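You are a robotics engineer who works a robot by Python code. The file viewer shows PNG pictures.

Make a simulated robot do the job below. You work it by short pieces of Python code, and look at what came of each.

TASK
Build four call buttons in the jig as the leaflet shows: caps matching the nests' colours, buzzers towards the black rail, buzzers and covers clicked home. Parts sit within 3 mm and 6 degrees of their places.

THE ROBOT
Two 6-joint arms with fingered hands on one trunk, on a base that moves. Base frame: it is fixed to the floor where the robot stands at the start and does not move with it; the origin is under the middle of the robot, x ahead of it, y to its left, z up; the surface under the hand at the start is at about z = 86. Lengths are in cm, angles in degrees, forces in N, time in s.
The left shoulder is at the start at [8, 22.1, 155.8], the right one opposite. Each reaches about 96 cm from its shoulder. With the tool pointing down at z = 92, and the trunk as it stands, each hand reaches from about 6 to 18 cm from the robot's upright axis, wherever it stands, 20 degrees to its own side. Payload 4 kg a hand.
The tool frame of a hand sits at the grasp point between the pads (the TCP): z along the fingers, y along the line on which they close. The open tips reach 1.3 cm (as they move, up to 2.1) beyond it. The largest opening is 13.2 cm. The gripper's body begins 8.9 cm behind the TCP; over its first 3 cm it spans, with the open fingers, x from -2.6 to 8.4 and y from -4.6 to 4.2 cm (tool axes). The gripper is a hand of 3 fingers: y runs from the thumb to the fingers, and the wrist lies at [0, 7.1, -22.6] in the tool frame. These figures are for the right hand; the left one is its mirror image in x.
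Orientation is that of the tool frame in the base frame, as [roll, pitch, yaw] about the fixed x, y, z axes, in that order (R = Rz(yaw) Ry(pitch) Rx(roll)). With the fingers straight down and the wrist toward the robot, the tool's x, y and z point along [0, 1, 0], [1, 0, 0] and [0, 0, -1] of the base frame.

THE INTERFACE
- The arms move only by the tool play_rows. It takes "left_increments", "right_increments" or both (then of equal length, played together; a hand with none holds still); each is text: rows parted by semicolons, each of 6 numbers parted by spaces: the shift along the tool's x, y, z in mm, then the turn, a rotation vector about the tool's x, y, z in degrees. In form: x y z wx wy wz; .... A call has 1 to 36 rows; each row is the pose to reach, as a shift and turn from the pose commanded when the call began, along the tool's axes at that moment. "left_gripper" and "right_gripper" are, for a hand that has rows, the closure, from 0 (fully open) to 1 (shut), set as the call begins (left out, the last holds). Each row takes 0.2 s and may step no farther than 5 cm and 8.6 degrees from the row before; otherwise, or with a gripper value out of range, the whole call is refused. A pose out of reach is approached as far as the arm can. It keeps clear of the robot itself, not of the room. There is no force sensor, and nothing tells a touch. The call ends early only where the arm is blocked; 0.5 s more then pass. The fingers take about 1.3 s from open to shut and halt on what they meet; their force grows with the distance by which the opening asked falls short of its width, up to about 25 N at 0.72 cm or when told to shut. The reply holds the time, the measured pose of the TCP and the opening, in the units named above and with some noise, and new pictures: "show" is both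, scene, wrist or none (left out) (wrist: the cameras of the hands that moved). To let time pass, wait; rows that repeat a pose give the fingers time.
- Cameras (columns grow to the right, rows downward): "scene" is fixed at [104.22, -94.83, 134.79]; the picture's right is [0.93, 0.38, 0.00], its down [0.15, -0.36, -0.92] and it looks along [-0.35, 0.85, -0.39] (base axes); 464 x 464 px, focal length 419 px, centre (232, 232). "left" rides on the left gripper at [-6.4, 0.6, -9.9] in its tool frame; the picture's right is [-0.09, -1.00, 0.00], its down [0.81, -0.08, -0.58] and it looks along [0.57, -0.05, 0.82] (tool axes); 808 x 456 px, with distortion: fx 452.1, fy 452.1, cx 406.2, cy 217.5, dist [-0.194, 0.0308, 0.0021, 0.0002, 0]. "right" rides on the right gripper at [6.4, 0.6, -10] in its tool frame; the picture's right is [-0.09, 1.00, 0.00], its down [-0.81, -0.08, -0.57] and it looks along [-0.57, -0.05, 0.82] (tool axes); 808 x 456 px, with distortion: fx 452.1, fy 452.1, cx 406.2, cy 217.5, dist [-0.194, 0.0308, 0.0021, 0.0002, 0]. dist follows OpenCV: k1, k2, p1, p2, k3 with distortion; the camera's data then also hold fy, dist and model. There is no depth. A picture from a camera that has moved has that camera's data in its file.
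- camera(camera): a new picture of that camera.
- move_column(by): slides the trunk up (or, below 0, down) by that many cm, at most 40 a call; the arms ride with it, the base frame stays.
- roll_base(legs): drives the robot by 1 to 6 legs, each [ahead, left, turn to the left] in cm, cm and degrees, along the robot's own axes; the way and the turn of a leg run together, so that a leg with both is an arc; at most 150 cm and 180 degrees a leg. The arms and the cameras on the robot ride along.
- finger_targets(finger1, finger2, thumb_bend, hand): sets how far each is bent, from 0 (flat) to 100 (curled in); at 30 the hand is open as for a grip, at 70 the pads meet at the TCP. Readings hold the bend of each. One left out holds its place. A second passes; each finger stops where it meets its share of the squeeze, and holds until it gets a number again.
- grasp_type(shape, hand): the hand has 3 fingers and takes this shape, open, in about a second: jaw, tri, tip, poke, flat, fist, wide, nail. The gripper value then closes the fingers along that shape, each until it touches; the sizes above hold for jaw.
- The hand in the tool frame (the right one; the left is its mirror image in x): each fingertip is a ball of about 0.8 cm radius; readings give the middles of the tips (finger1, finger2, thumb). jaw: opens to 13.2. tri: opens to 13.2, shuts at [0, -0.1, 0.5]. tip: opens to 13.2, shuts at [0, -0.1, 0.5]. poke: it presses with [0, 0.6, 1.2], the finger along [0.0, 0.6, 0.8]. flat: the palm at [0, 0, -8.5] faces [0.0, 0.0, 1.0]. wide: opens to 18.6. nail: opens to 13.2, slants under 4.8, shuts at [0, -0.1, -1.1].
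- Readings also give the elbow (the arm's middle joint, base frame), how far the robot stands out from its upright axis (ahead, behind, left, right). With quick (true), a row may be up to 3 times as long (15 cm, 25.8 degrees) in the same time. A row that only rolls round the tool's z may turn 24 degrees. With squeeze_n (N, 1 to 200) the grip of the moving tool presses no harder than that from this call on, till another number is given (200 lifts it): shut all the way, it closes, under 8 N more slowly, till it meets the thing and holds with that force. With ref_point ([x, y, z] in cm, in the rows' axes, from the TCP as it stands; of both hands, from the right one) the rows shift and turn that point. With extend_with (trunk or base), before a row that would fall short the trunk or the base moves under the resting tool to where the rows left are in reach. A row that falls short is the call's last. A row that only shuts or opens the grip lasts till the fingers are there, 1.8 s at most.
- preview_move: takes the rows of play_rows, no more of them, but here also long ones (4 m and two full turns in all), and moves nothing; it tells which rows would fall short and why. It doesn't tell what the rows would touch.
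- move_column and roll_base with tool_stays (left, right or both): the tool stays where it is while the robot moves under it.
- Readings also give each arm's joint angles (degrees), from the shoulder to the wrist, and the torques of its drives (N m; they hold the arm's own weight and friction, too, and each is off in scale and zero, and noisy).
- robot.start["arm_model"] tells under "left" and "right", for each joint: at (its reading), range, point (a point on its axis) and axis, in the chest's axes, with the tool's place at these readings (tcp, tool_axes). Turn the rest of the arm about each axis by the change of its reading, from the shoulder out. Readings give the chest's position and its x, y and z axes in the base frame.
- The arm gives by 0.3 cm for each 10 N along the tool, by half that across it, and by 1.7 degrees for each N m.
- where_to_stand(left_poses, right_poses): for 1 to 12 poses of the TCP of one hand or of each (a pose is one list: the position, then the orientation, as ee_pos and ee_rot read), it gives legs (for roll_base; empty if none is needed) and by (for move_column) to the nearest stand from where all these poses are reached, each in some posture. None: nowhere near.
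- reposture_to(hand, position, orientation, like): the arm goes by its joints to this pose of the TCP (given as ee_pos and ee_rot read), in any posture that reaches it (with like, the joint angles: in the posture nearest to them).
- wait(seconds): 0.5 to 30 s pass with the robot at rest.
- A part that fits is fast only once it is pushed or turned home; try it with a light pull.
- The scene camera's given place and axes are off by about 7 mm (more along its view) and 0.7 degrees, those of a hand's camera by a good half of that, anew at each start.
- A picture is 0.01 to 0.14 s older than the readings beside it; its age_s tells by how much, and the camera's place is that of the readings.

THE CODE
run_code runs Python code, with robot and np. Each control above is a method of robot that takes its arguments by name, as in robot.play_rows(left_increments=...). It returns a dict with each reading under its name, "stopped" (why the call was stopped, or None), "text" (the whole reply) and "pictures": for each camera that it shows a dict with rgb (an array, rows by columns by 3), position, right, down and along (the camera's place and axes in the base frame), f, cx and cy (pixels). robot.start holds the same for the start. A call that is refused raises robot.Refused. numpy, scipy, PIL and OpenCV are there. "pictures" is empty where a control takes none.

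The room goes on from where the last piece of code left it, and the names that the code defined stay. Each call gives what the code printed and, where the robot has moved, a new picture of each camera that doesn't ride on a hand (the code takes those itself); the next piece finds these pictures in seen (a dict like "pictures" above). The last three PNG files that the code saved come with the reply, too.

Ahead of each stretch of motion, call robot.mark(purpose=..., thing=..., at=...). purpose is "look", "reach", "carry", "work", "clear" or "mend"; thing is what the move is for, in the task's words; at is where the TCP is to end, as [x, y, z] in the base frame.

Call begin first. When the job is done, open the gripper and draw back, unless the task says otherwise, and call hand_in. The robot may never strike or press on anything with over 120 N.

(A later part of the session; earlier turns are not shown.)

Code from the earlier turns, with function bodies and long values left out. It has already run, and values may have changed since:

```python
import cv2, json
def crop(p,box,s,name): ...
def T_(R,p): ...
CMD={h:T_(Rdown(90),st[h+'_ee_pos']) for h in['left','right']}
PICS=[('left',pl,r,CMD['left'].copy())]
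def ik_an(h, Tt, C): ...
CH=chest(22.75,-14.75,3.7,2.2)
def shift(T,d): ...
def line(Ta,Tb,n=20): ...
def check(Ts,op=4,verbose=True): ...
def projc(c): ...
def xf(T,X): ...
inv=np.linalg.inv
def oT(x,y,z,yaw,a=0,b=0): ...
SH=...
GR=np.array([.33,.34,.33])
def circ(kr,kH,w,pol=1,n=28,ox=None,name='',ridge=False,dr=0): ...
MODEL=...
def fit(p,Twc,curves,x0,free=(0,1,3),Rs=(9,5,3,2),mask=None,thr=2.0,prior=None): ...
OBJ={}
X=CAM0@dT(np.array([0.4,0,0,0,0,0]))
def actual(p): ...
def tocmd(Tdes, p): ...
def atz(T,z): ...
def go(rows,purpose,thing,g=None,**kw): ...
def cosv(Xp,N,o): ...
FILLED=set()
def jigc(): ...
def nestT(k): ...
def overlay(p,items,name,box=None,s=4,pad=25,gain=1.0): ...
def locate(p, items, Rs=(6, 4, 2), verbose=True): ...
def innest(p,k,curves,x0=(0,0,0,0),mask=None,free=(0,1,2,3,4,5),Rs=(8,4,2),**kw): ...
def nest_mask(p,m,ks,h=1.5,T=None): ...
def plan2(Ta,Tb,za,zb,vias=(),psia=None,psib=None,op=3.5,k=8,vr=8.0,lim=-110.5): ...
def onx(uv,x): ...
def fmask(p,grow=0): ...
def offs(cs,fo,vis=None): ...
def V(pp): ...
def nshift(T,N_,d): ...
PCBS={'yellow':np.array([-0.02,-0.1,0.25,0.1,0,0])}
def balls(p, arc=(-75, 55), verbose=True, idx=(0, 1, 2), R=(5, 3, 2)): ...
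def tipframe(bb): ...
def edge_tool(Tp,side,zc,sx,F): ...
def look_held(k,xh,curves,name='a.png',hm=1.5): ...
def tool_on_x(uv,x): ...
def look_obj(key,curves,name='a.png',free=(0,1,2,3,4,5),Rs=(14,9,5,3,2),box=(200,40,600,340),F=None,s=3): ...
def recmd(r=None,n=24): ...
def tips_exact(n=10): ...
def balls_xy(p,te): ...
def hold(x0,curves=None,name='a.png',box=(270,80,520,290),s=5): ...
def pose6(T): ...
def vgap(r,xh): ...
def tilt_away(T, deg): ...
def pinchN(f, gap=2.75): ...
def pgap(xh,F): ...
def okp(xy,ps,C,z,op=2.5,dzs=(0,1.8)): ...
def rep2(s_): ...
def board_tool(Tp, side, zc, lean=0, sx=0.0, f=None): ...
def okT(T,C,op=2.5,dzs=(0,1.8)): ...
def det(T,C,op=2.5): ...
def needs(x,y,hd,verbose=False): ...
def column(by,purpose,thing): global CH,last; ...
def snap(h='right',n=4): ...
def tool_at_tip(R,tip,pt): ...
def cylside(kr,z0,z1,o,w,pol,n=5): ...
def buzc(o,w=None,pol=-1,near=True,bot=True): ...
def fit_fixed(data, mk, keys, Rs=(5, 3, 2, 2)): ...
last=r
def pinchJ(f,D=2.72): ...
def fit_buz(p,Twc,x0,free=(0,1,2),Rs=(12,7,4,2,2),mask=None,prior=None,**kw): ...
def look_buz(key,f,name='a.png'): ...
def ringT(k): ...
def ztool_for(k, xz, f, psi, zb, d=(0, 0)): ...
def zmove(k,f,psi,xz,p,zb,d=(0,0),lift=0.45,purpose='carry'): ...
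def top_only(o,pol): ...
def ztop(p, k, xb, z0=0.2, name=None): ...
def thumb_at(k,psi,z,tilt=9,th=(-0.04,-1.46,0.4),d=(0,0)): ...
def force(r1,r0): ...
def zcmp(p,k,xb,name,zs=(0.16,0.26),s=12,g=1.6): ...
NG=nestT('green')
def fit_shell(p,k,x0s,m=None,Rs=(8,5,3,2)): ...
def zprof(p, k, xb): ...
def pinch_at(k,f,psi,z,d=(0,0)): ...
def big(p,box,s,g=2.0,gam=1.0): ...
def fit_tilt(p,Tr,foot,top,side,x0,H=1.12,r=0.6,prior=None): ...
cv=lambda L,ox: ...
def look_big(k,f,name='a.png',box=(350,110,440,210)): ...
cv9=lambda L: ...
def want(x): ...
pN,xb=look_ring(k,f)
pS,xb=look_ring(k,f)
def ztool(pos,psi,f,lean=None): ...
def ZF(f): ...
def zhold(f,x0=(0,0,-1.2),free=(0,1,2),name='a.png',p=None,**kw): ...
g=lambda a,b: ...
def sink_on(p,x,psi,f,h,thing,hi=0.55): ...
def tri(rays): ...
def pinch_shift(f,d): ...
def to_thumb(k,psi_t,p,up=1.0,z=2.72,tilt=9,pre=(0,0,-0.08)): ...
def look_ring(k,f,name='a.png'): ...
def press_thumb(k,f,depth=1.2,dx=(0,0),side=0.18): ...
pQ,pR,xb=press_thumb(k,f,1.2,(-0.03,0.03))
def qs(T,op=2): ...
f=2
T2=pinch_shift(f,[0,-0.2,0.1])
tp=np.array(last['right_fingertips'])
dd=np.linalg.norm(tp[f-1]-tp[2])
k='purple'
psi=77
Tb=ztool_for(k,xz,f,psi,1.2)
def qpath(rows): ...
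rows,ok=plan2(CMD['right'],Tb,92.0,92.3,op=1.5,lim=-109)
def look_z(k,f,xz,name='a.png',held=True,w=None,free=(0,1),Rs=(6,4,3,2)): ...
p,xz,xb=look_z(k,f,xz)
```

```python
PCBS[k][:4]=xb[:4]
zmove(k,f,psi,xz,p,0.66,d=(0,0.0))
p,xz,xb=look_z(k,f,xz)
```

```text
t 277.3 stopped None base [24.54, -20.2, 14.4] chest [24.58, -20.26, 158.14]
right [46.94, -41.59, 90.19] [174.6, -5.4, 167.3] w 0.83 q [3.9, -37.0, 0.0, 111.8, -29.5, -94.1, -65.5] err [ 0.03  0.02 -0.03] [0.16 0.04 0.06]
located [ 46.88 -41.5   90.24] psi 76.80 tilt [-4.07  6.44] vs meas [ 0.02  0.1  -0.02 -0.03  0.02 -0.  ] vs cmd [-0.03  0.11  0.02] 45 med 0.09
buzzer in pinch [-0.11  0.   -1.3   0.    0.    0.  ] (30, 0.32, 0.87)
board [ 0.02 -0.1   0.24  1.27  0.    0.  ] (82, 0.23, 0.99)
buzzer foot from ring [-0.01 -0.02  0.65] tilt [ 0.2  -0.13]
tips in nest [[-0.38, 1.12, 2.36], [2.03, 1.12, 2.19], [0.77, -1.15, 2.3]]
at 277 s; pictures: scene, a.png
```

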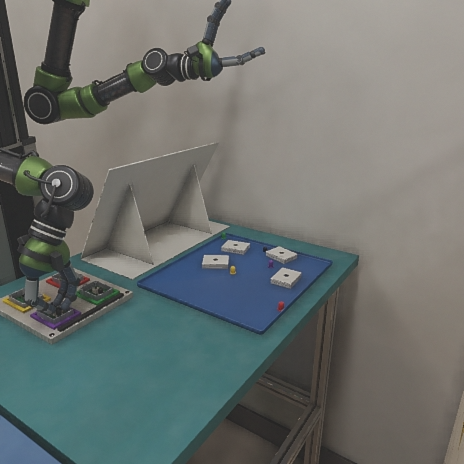

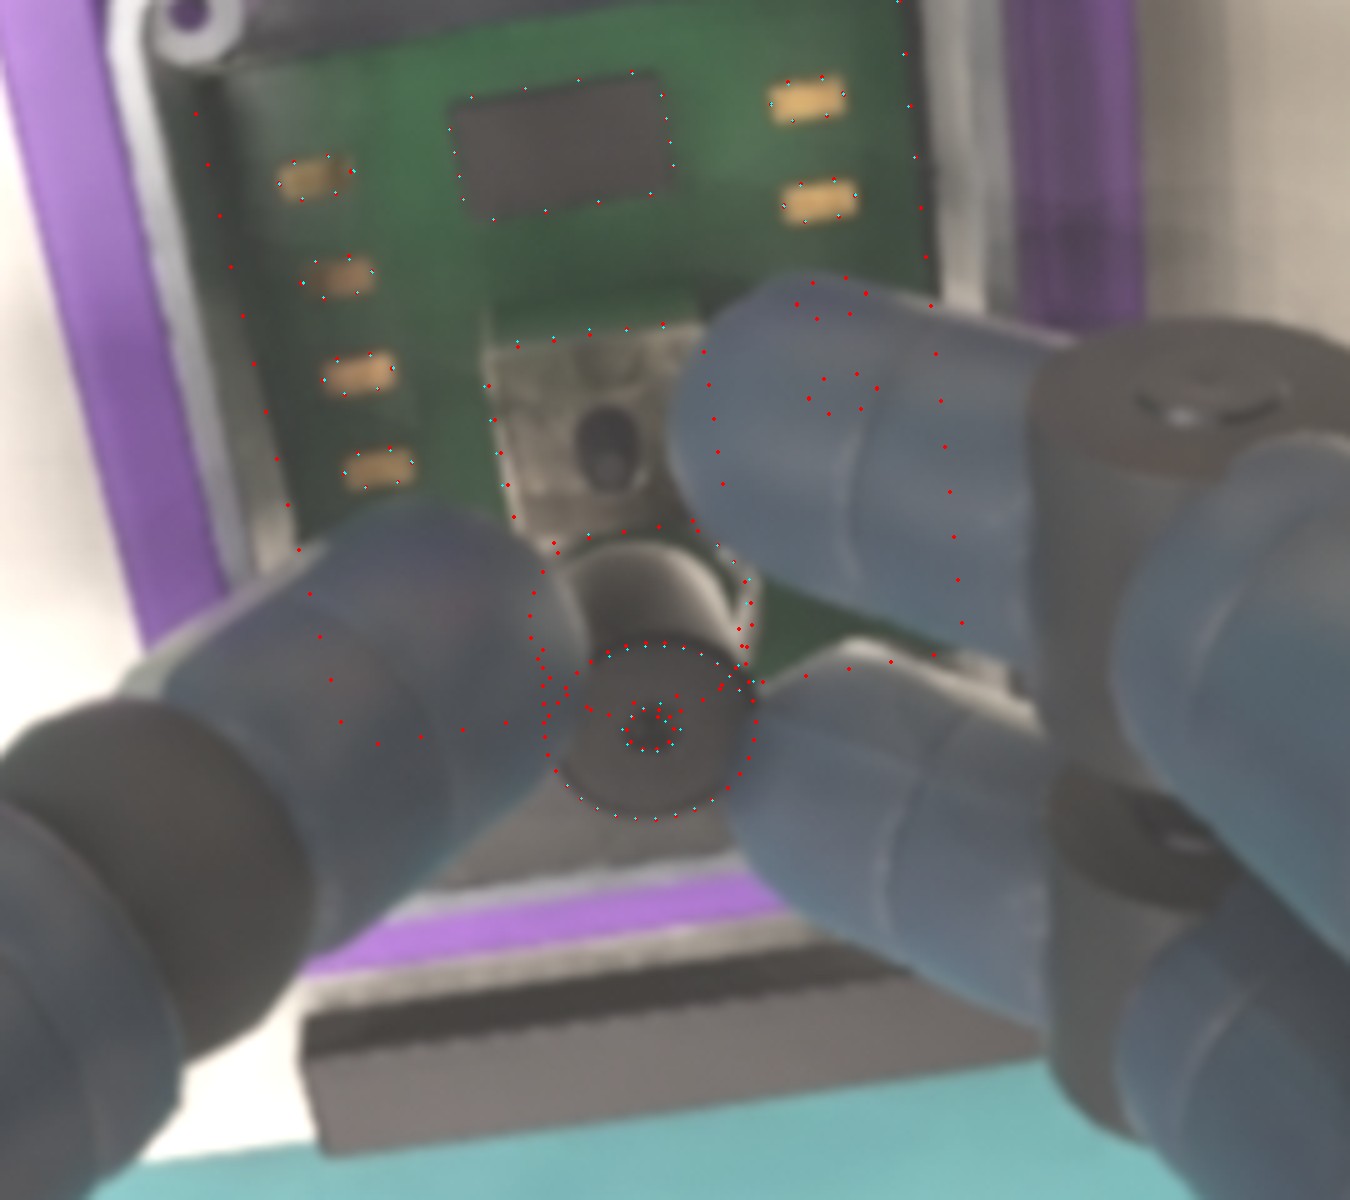

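```python
PCBS[k][:4]=xb[:4]
T0=CMD['right'].copy()
go([shift(T0,[0,0,-0.16]),shift(T0,[0,0,-0.32])],'carry','buzzer')
p,xz,xb=look_z(k,f,xz)
```

```text
t 277.9 stopped None base [24.54, -20.2, 14.4] chest [24.57, -20.27, 158.14]
right [46.88, -41.59, 89.88] [174.6, -5.4, 167.3] w 0.83 q [3.9, -36.9, 0.0, 111.3, -29.5, -93.7, -65.3] err [-0.03  0.02 -0.02] [0.16 0.04 0.06]
located [ 46.91 -41.51  89.97] psi 76.82 tilt [-4.03  6.47] vs meas [ 0.05  0.07 -0.05  0.    0.01  0.01] vs cmd [0.   0.09 0.08] 43 med 0.07
buzzer in pinch [-0.11  0.   -1.3   0.    0.    0.  ] (30, 0.38, 0.83)
board [-0.02 -0.15  0.24  0.39  0.    0.  ] (80, 0.24, 0.93)
buzzer foot from ring [0.07 0.04 0.39] tilt [ 0.16 -0.17]
tips in nest [[-0.34, 1.12, 2.09], [2.06, 1.12, 1.92], [0.8, -1.16, 2.03]]
at 278 s; pictures: scene, a.png
```

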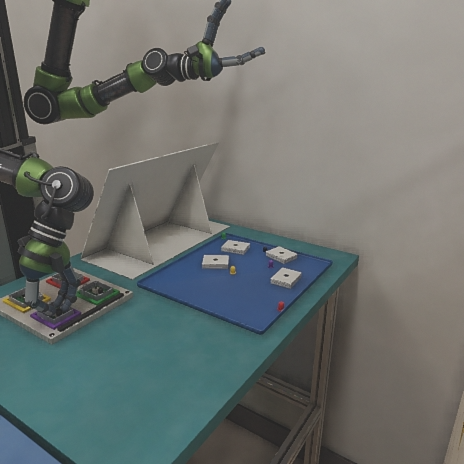

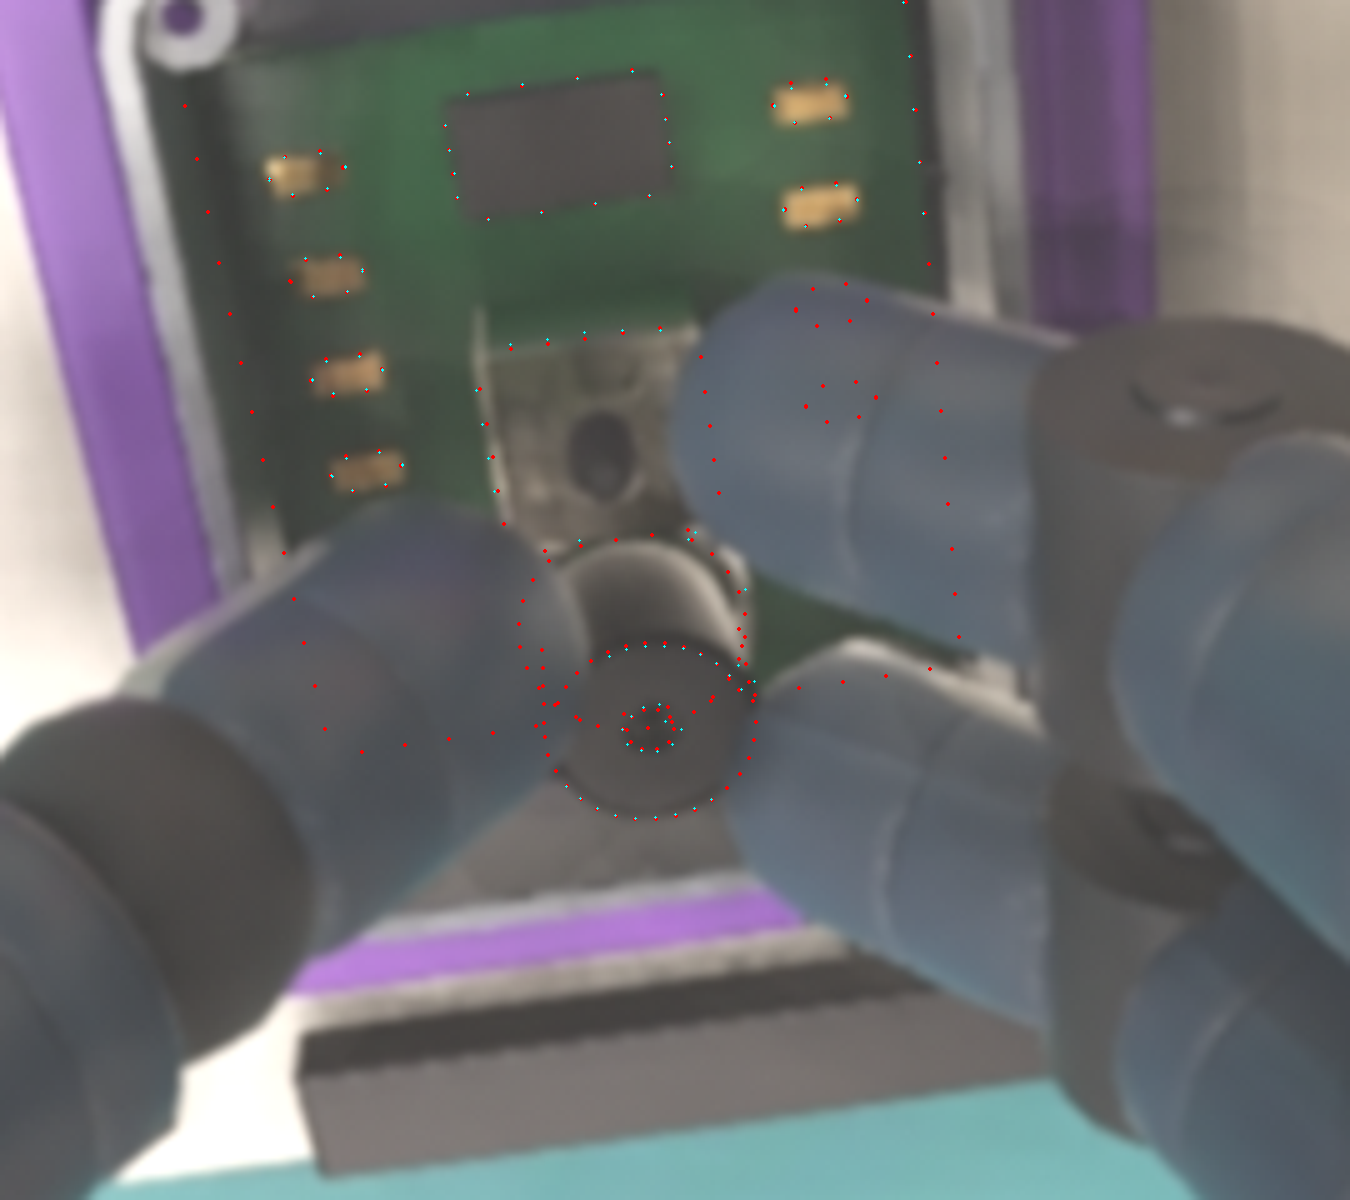

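```python
PCBS[k][:4]=xb[:4]
rows=to_thumb(k,78,p,up=0.95,pre=(-0.02,0,-0.06))
r=go(rows,'work','buzzer',g=0.915,squeeze_n=200)
pP,xb=look_ring(k,f)
```

```text
rows 7 joint margin 12.8 stand clear 9.7 max dq [1. 1. 0. 1. 1. 2. 2.] tilt 9 
 low z [88.5 88.5 88.9 89.4 89.7 89.8 89.6] 
 q end [  1. -40.   0. 115. -28. -90. -61.]
thumb z [np.float64(1.49), np.float64(1.49), np.float64(1.92), np.float64(2.44), np.float64(2.7), np.float64(2.76), np.float64(2.62)]
t 280.1 stopped None base [24.54, -20.2, 14.4] chest [24.58, -20.27, 158.14]
right [47.79, -40.61, 91.16] [170.9, 0.1, 168.0] w 1.04 q [2.4, -39.9, 0.0, 115.1, -28.0, -89.0, -61.9] err [ 0.07 -0.01  0.1 ] [ 0.03 -0.07  0.01]
located [ 47.86 -40.51  91.14] psi 78.01 tilt [2.02 8.88] vs meas [-0.    0.11  0.05 -0.   -0.    0.01] vs cmd [0.14 0.1  0.09] 29 med 0.11
board [-0.01 -0.16  0.24  0.13  0.    0.  ] (134, 0.23, 0.98)
tips from ring [[-1.19, 2.55, 3.03], [1.29, 2.65, 3.08], [0.04, -0.0, 2.79]] [68.0, 67.0, 67.0] pinch [0.73 1.32 2.92]
ring | [ 0.01 -0.01] | (16, 0.21, 1.0) | hole y 0.000 z 0.200 n0 | far y 0.000 z 0.200 n0 | near y -0.037 z 0.229 n4 | both y -0.037 z 0.229 n4
at 280 s; pictures: scene, a.png
```

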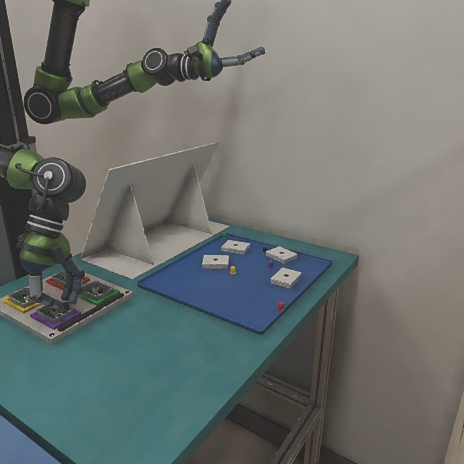

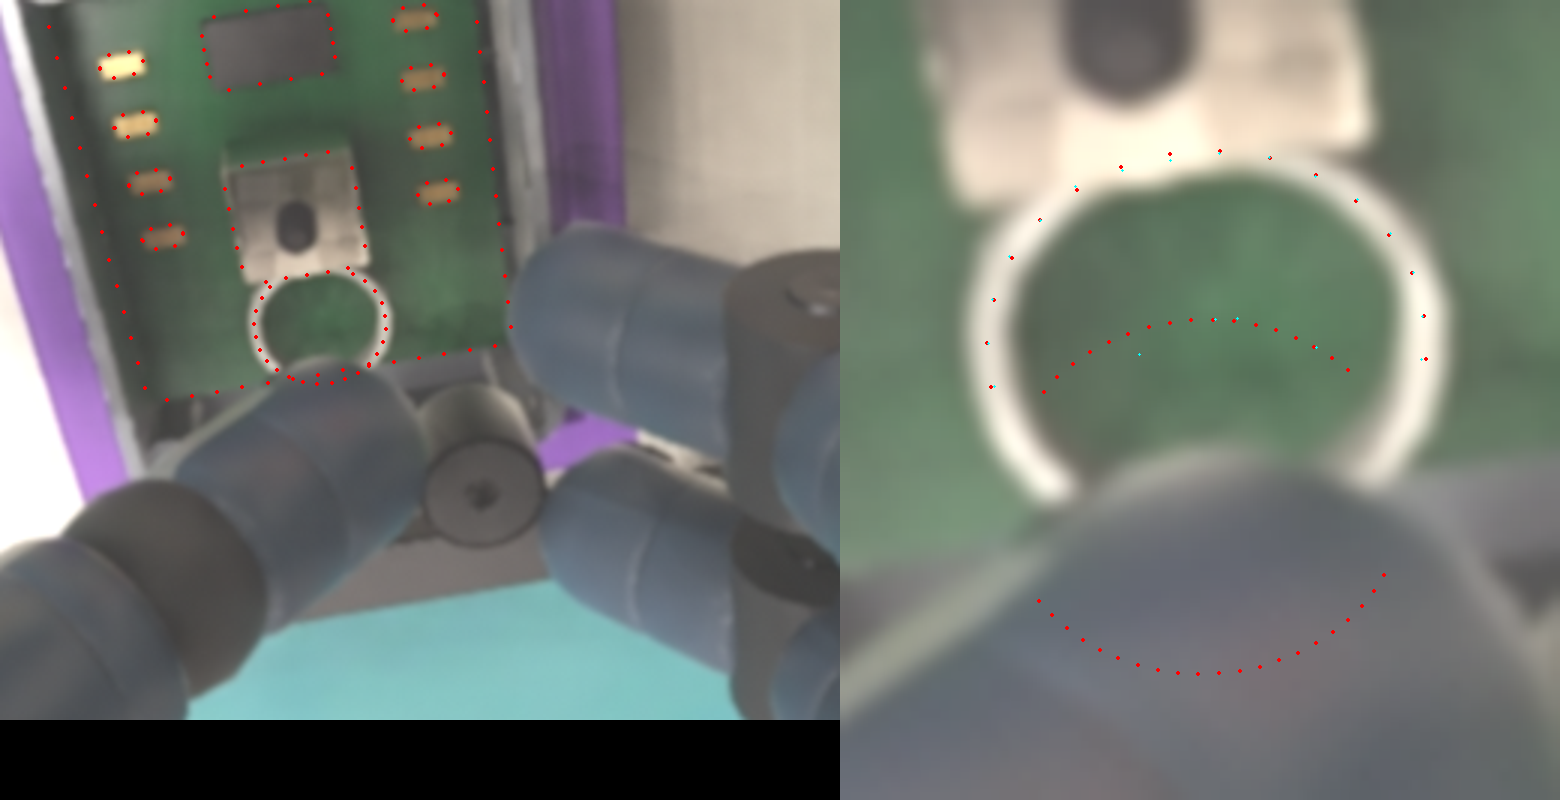

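```python
print(last['right_fingertips'],tips_exact(12))
p,xz2,it=zhold(f,x0=xz[:3],p=pP,w=np.array([-.3,1,-.3]),bot=False,free=(0,1))
print('in nest',xf(inv(nestT(k))@actual(pP)@ZF(f),xz2[:3]))
crop(pP,(300,130,480,270),7,'b.png')
```

```text
[[1.28, 1.2, 0.52], [-1.2, 1.31, 0.49], [0.05, -1.36, 0.35]] [[ 1.18  1.22  0.48]
 [-1.22  1.33  0.47]
 [-0.   -1.27  0.37]]
buzzer in pinch [-0.08 -0.02 -1.3   0.    0.    0.  ] (35, 0.31, 0.94)
in nest [[2.41 1.23 1.87]]
at 280 s; pictures: scene, a.png, b.png
```

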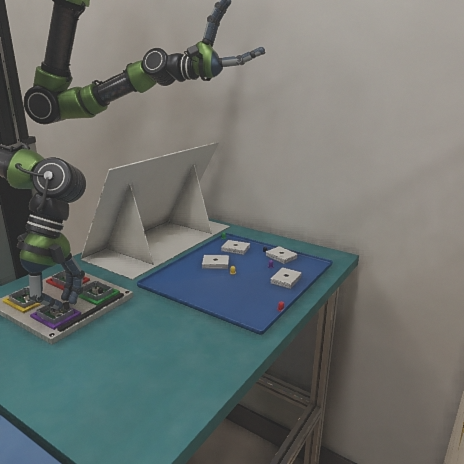

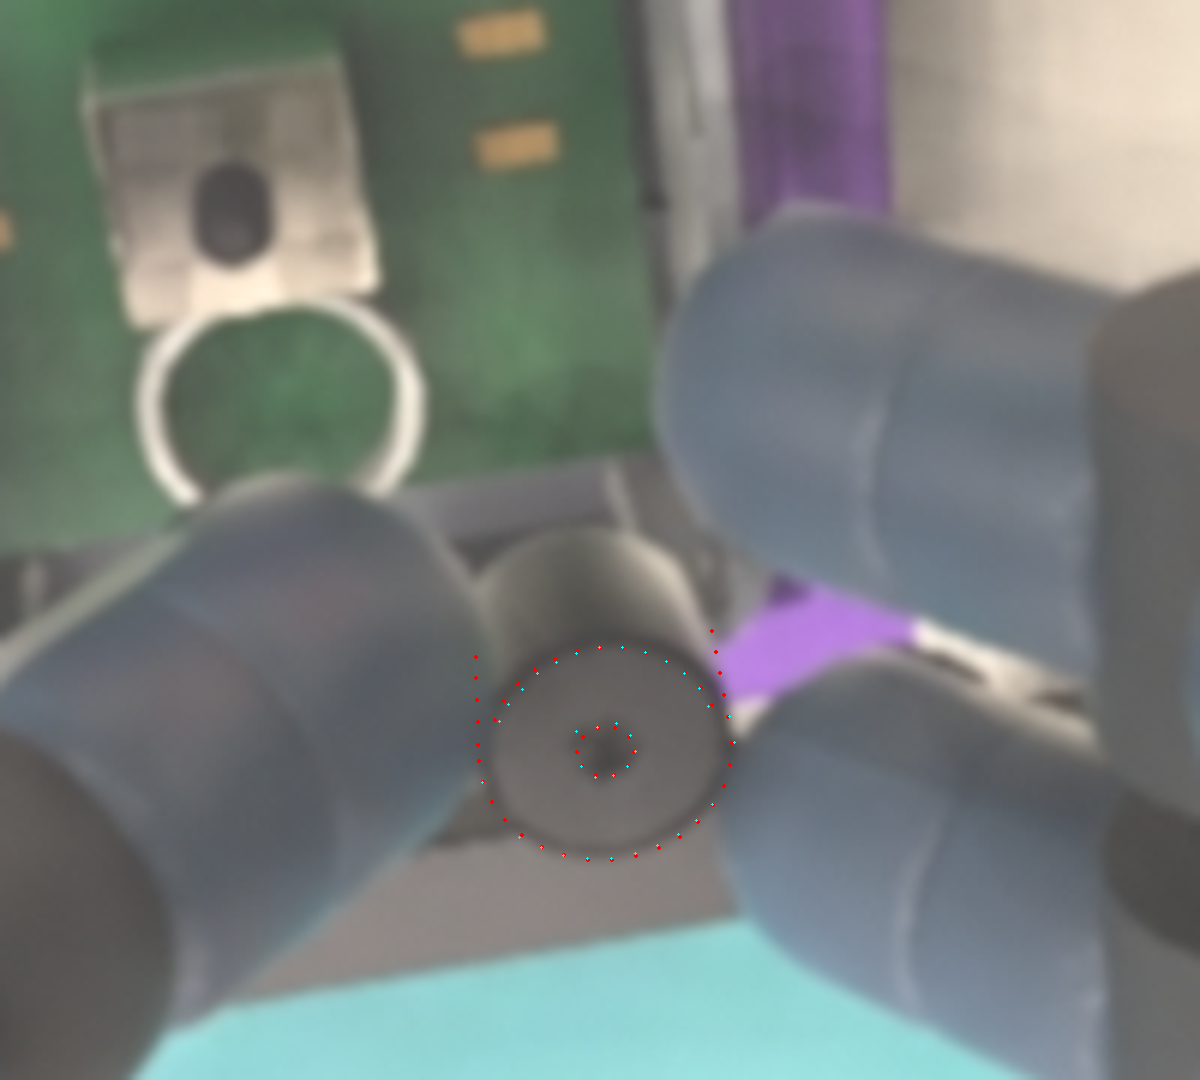

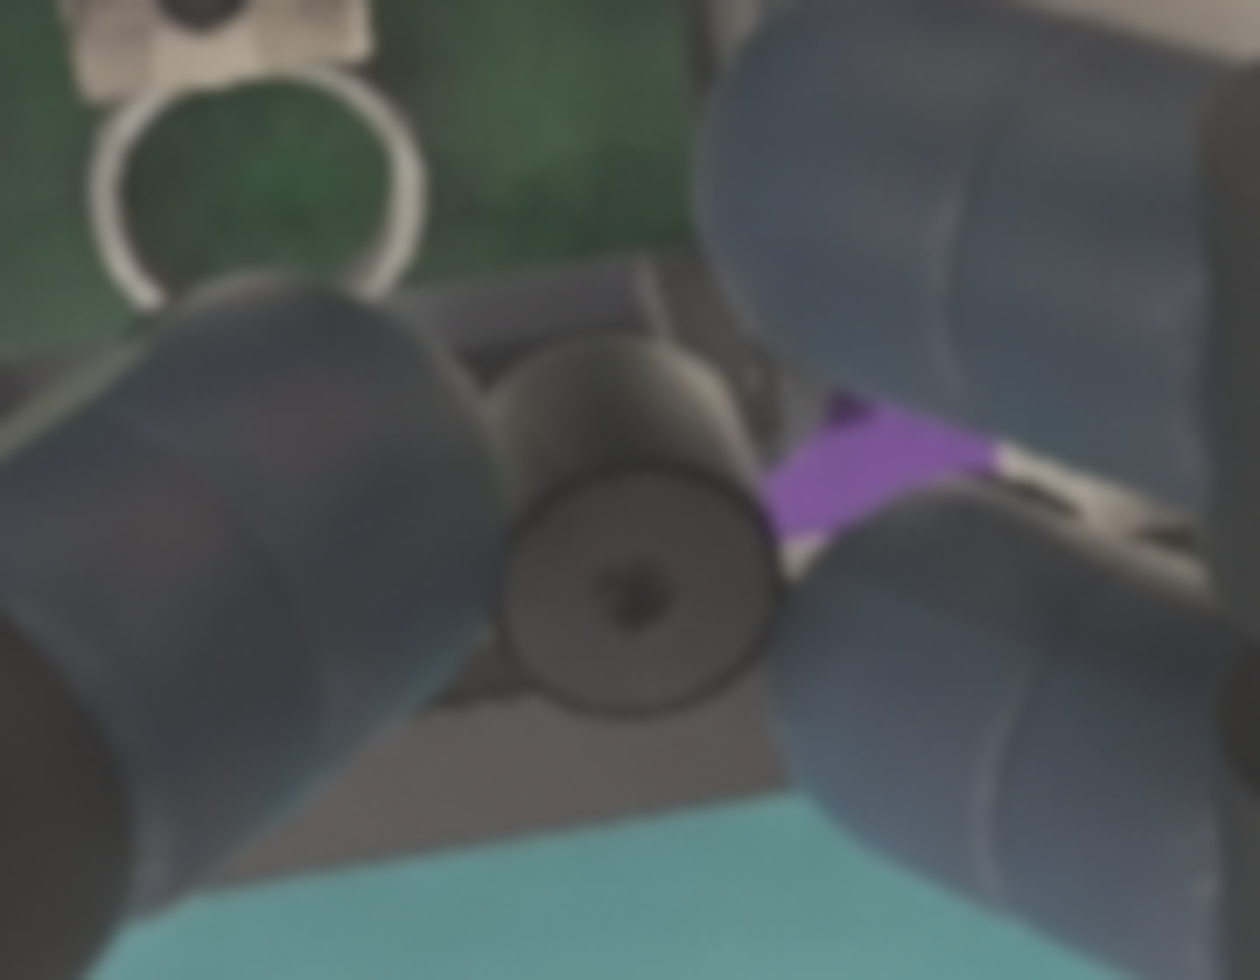

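```python
PCBS[k][:4]=xb[:4];xz=np.array([-0.1,-0.01,-1.3,0,0,0])
pIn=PICS[-2][1];print(pIn['r']['time_s'])
T0=CMD['right'].copy();Tc=tocmd(ztool_for(k,xz,f,psi,0.8),pIn)
Tu=atz(Tc,T0[2,3]-0.15);L_=line(T0,Tu,4)
rows=[T0,L_[1],L_[2],Tu,atz(Tc,Tc[2,3]+0.25),Tc]
print([xf(inv(nestT(k))@T@ZF(f),xz[:3])[0].round(2) for T in rows])
go(rows,'mend','buzzer',g=0.96,squeeze_n=2.5)
p,xz,xb=look_z(k,f,xz)
```

```text
277.9
[array([2.3 , 1.1 , 1.78]), array([2.04, 0.65, 1.7 ]), array([1.77, 0.21, 1.63]), array([ 1.5 , -0.24,  1.55]), array([ 1.5 , -0.24,  1.21]), array([ 1.5 , -0.24,  0.96])]
t 281.7 stopped None base [24.54, -20.2, 14.4] chest [24.56, -20.28, 158.14]
right [46.85, -41.59, 90.21] [174.6, -5.0, 167.2] w 0.69 q [4.0, -37.3, 0.0, 112.2, -29.5, -93.8, -65.3] err [ 0.01  0.07 -0.1 ] [ 0.01 -0.17 -0.12]
located [ 46.87 -41.54  90.39] psi 76.74 tilt [-3.61  6.43] vs meas [ 0.03  0.11 -0.04 -0.02  0.    0.  ] vs cmd [0.04 0.12 0.08] 40 med 0.08
buzzer in pinch [-0.08  0.04 -1.3   0.    0.    0.  ] (30, 0.39, 0.7)
board [ 0.04 -0.15  0.24  0.04  0.    0.  ] (82, 0.15, 0.99)
buzzer foot from ring [-0.05  0.01  0.8 ] tilt [-0.24 -0.21]
tips in nest [[-0.42, 0.85, 2.52], [2.04, 1.07, 2.29], [0.77, -1.28, 2.4]]
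at 282 s; pictures: scene, a.png
```

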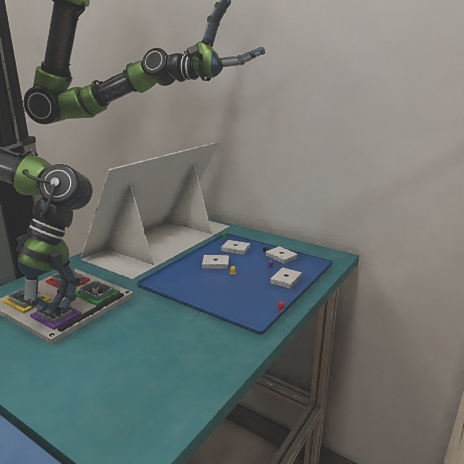

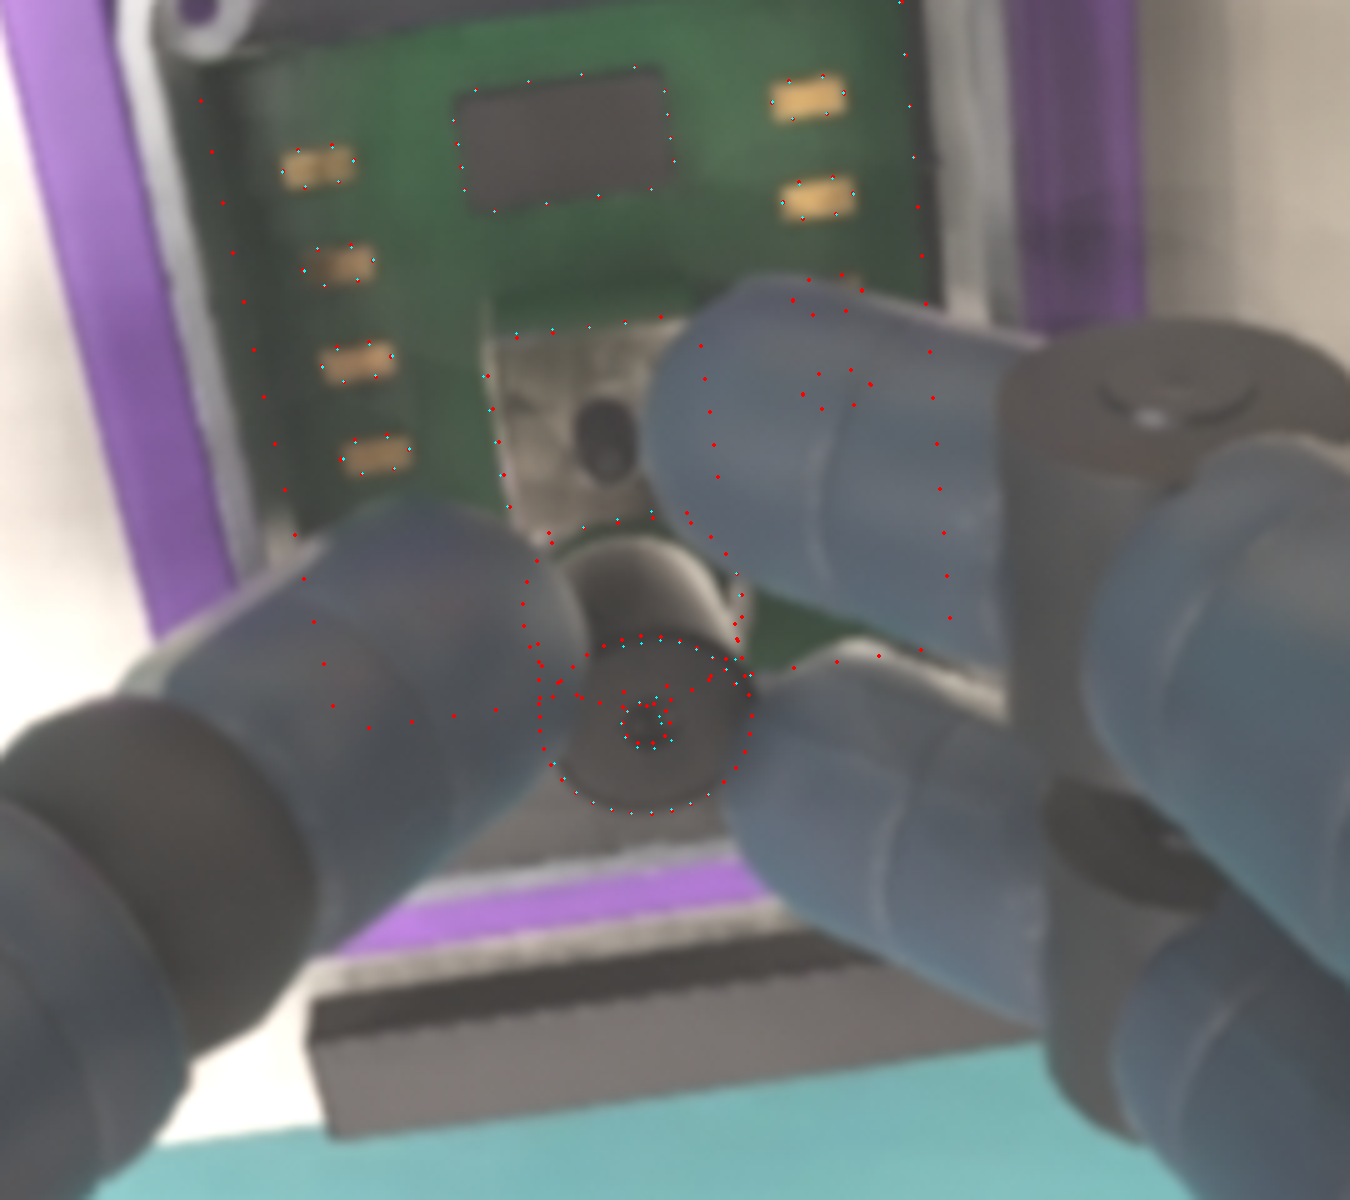

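```python
PCBS[k][:4]=xb[:4]
T0=CMD['right'].copy()
go([nshift(T0,NG,[0.01,0,-0.22]),nshift(T0,NG,[0.01,0,-0.44])],'carry','buzzer')
p,xz,xb=look_z(k,f,xz)
```

```text
t 282.5 stopped None base [24.54, -20.2, 14.4] chest [24.57, -20.27, 158.14]
right [46.99, -41.62, 90.01] [174.6, -4.9, 167.2] w 0.69 q [4.0, -37.1, 0.0, 111.5, -29.5, -93.3, -65.0] err [0.14 0.04 0.14] [ 0.01 -0.27 -0.13]
located [ 46.91 -41.53  90.01] psi 76.72 tilt [-3.61  6.45] vs meas [ 0.04  0.1   0.08 -0.04  0.01  0.01] vs cmd [0.07 0.13 0.13] 52 med 0.10
buzzer in pinch [-0.08  0.03 -1.3   0.    0.    0.  ] (30, 0.42, 0.77)
board [-0.02 -0.16  0.24 -0.09  0.    0.  ] (81, 0.23, 0.96)
buzzer foot from ring [0.04 0.04 0.42] tilt [-0.24 -0.23]
tips in nest [[-0.39, 0.87, 2.14], [2.07, 1.08, 1.91], [0.8, -1.26, 2.02]]
at 283 s; pictures: scene, a.png
```

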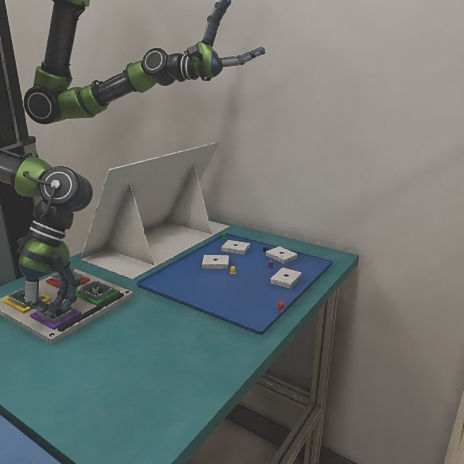

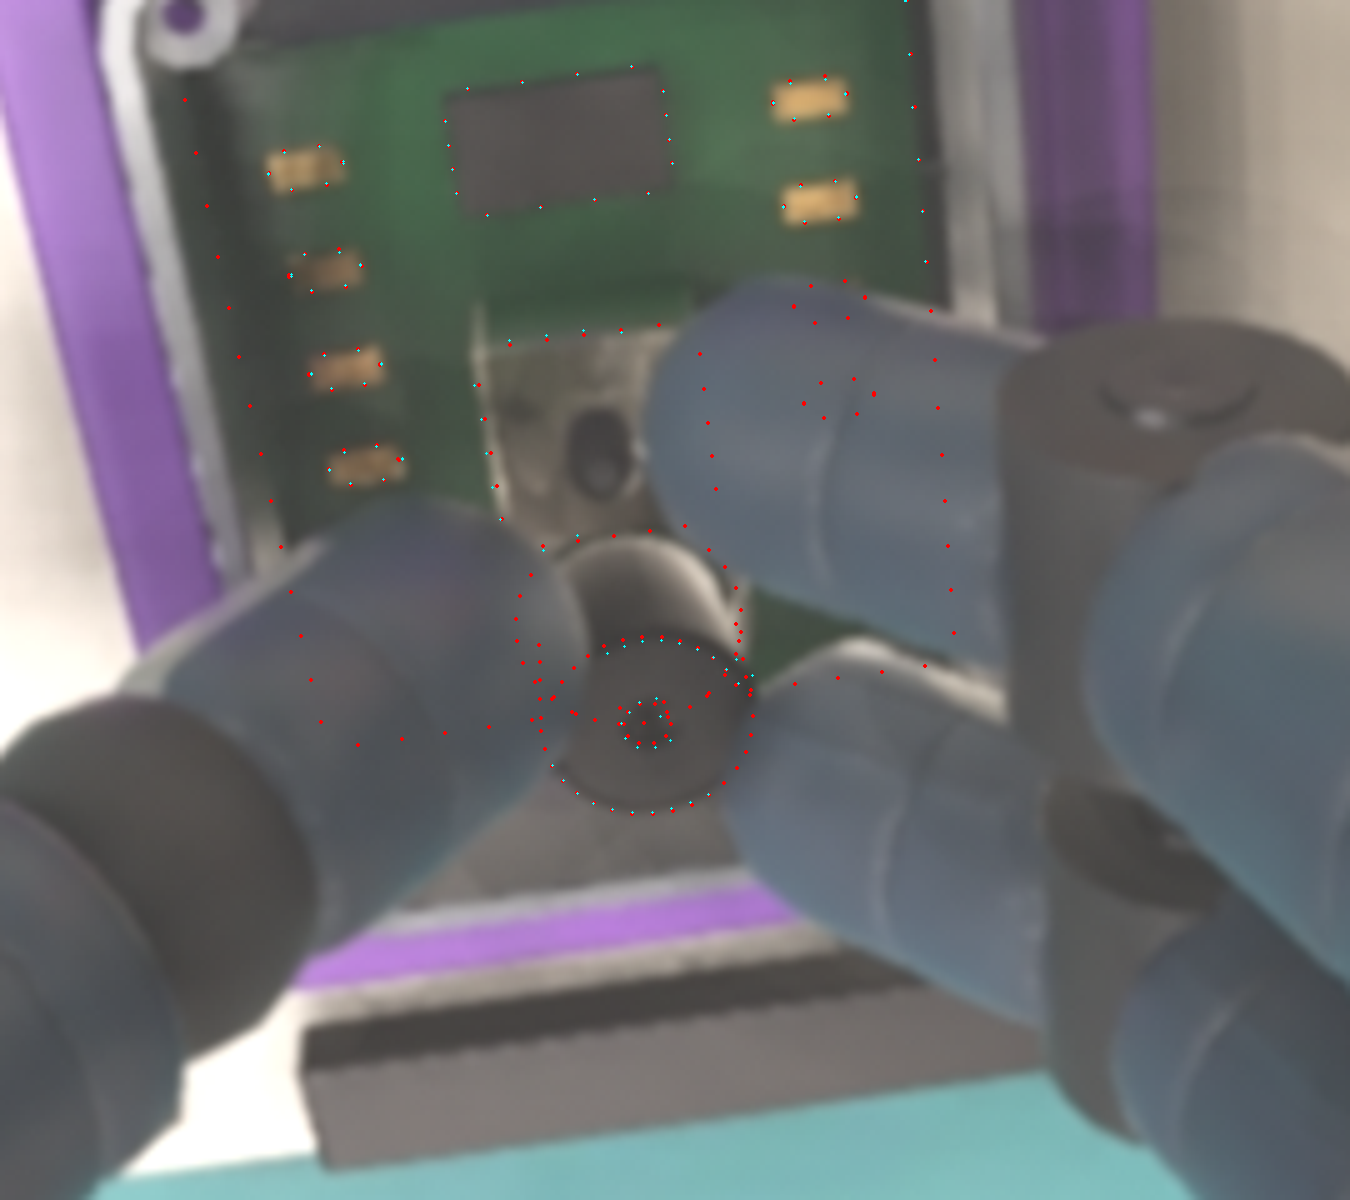

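```python
PCBS[k][:4]=xb[:4];pIn=p
T0=nshift(CMD['right'],NG,[-0.07,0.03,-0.15])
go([T0],'carry','buzzer')
r=go([T0,T0,shift(T0,[0,0,0.45]),shift(T0,[0,0,1.0])],'work','buzzer',g=0.897,squeeze_n=200)
pP0,xb=look_ring(k,f)
```

```text
t 283.3 stopped None base [24.54, -20.2, 14.4] chest [24.57, -20.26, 158.14]
right [46.8, -41.57, 89.98] [174.6, -4.9, 167.2] w 0.69 q [3.7, -37.2, 0.0, 111.2, -29.4, -93.2, -64.5] err [0.02 0.05 0.26] [ 0.01 -0.27 -0.13]
t 285.1 stopped None base [24.54, -20.2, 14.4] chest [24.56, -20.27, 158.14]
right [46.81, -41.67, 90.84] [174.6, -4.9, 167.2] w 1.35 q [4.0, -37.7, 0.0, 113.1, -29.5, -94.3, -65.5] err [ 0.03 -0.05  0.12] [ 0.01 -0.27 -0.13]
located [ 46.85 -41.53  90.82] psi 76.74 tilt [-3.6   6.46] vs meas [ 0.01  0.19 -0.   -0.05  0.01  0.01] vs cmd [0.07 0.08 0.1 ] 45 med 0.09
board [-0.09 -0.04  0.24 -0.9   0.    0.  ] (101, 0.24, 0.92)
tips from ring [[-1.82, 1.42, 2.8], [0.54, 1.39, 2.55], [-0.69, -1.62, 2.5]] [67.0, 66.0, 66.0] pinch [-0.01 -0.02  2.54]
ring | [-0.12  0.01] | (11, 0.29, 0.82) | hole y 0.029 z 0.238 n5 | far y 0.062 z 0.188 n9 | near y 0.040 z -0.045 n9 | both y 0.026 z 0.157 n12
at 285 s; pictures: scene, a.png
```

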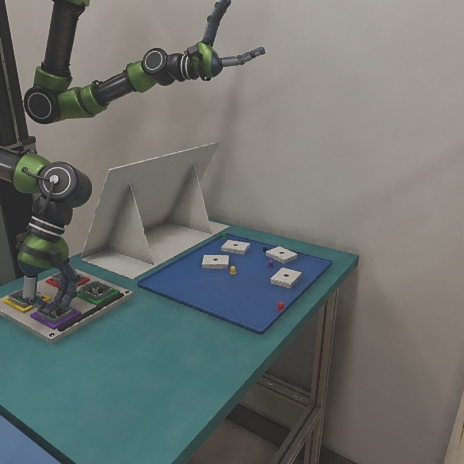

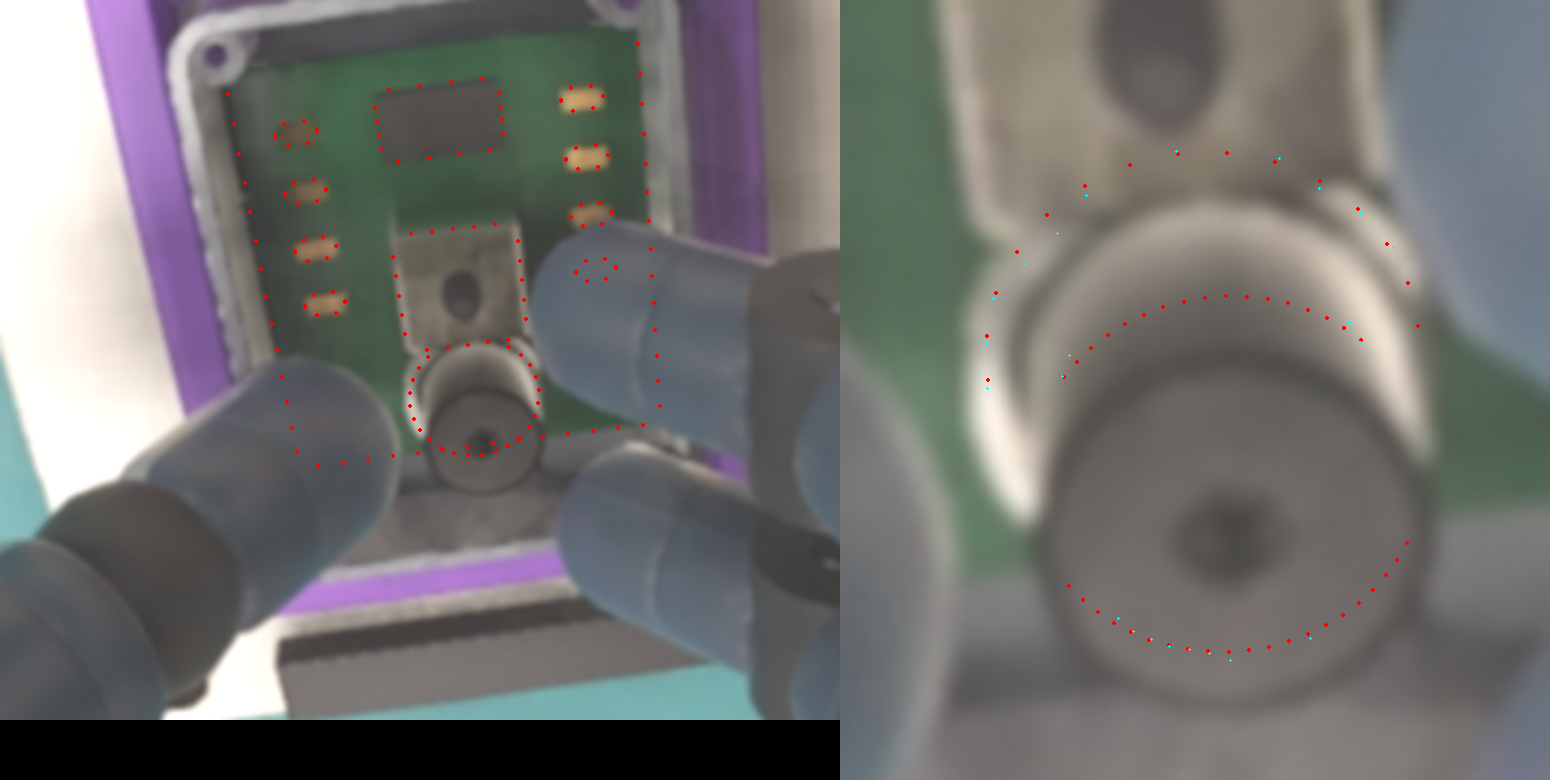

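```python
def zprof(p,k,xb):
    Tr=nestT(k)@oT(*xb[:4])@T_(np.eye(3),[SH['rx'],0,0]);Twc=inv(Tr)@V(p);m=fmask(p)
    hole=circ('zh','zH',GR,pol=-1,n=12,name='hole',dr=0.02);far=[dict(c,vis=lambda A,N,o:cosv(A,N,o)<-0.25) for c in circ('zr','zH',GR,pol=-1,n=60,name='far')];near=[dict(c,vis=lambda A,N,o:cosv(A,N,o)>0.25) for c in circ('zr','zH',GR,pol=-1,n=60,name='near')]
    out=[];its=[];x0,ob,q_=fit(p,Twc,near+far,[0,0,0.25,0],free=(1,2),mask=m,Rs=(7,4),thr=0.8)
    for cs in(hole,far,near):
        x,ob,q_=fit(p,Twc,cs,x0,free=(1,2),mask=m,Rs=(3,2),thr=0.6);out.append('%s y %.3f z %.3f n%d'%(cs[-1]['name'],x[1],x[2],q_[0]));its.append((inv(Twc)@oT(*x),cs,ob))
    ring=offs([c for c in MODEL['pcb'] if c['name']=='ring'],lambda s:[-s['rx'],0,0]);its.append((inv(Twc),ring,None))
    print(*out,sep=' | ');return overlay(p,its,None,s=10,pad=14,gain=1.6)
zprof(pP0,k,xb).save('a.png')
for nm,p_,k_,x_ in[('green clicked',pS,'green',[-0.24,0.17,0.18,-0.69]),('green loose',pN,'green',[-0.13,-0.14,0.18,-0.43]),('red clicked',pR,'red',[-0.06,0.13,0.18,-0.44])]:
    print(nm);zprof(p_,k_,x_)
```

```text
hole y 0.016 z 0.330 n11 | far y 0.036 z 0.363 n19 | near y 0.021 z 0.212 n16
green clicked
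hole y -0.011 z 0.213 n12 | far y 0.017 z 0.206 n21 | near y 0.014 z 0.095 n18
green loose
hole y -0.062 z 0.337 n11 | far y -0.032 z 0.329 n20 | near y -0.046 z 0.228 n17
red clicked
hole y 0.037 z 0.215 n10 | far y 0.006 z 0.209 n11 | near y 0.015 z 0.107 n18
at 285 s; pictures: a.png
```

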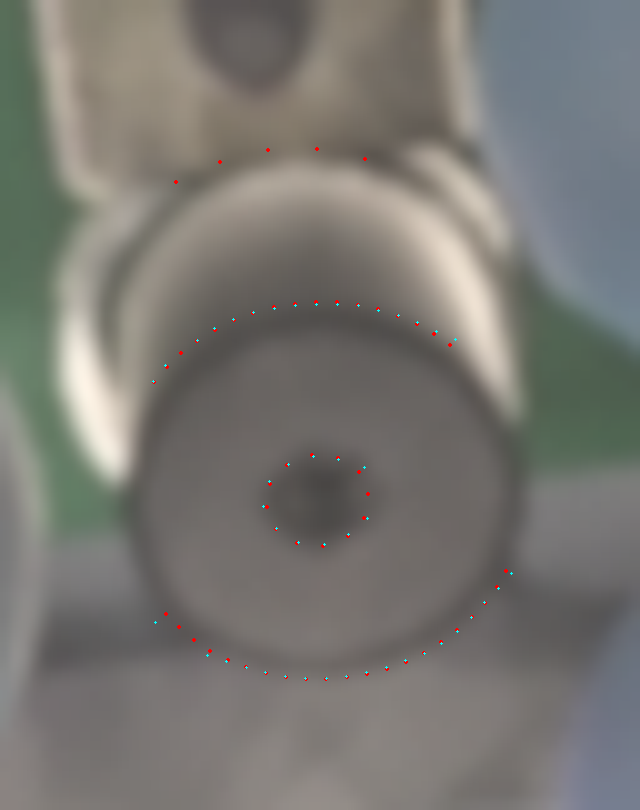

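```python
PCBS[k][:4]=xb[:4]
th=np.array(last['right_fingertips'][2]);print(th);th=(0,-1.58,0.41)
T0=CMD['right'].copy();Tc=tocmd(thumb_at(k,78,2.72,9,th),pP);L_=line(T0,Tc,4)
rows=[shift(L_[1],[0,0,0.2]),shift(L_[2],[0,0,0.2]),Tc];assert check(rows,1.6)
print('thumb z',[round(xf(inv(ringT(k))@T,th)[0][2],2) for T in rows])
r=go(rows,'work','buzzer')
pP,xb=look_ring(k,f)
```

```text
[ 0.04 -1.63  0.39]
rows 3 joint margin 14.0 stand clear 9.5 max dq [1. 1. 0. 1. 1. 2. 2.] tilt 9 
 low z [89.7 89.7 89.6] 
 q end [ -0. -40.   0. 115. -27. -90. -60.]
thumb z [np.float64(2.66), np.float64(2.75), np.float64(2.63)]
t 286.1 stopped None base [24.54, -20.2, 14.4] chest [24.54, -20.28, 158.14]
right [47.48, -40.39, 91.23] [171.2, -0.2, 168.1] w 1.44 q [0.8, -40.2, 0.0, 115.4, -27.8, -90.1, -60.7] err [-0.11  0.03  0.16] [ 0.18  0.11 -0.05]
located [ 47.54 -40.38  91.25] psi 78.02 tilt [1.64 8.65] vs meas [-0.01  0.05  0.08 -0.   -0.    0.  ] vs cmd [-0.05  0.03  0.18] 32 med 0.11
board [-0.08 -0.05  0.24 -0.94  0.    0.  ] (128, 0.24, 0.96)
tips from ring [[-1.39, 2.85, 3.17], [0.95, 2.83, 3.23], [-0.22, -0.3, 2.83]] [66.0, 66.0, 66.0] pinch [0.44 1.3  3.02]
hole y -0.141 z 0.019 n0 | far y -0.141 z 0.019 n0 | near y -0.120 z 0.093 n7
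at 286 s; pictures: scene, a.png
```

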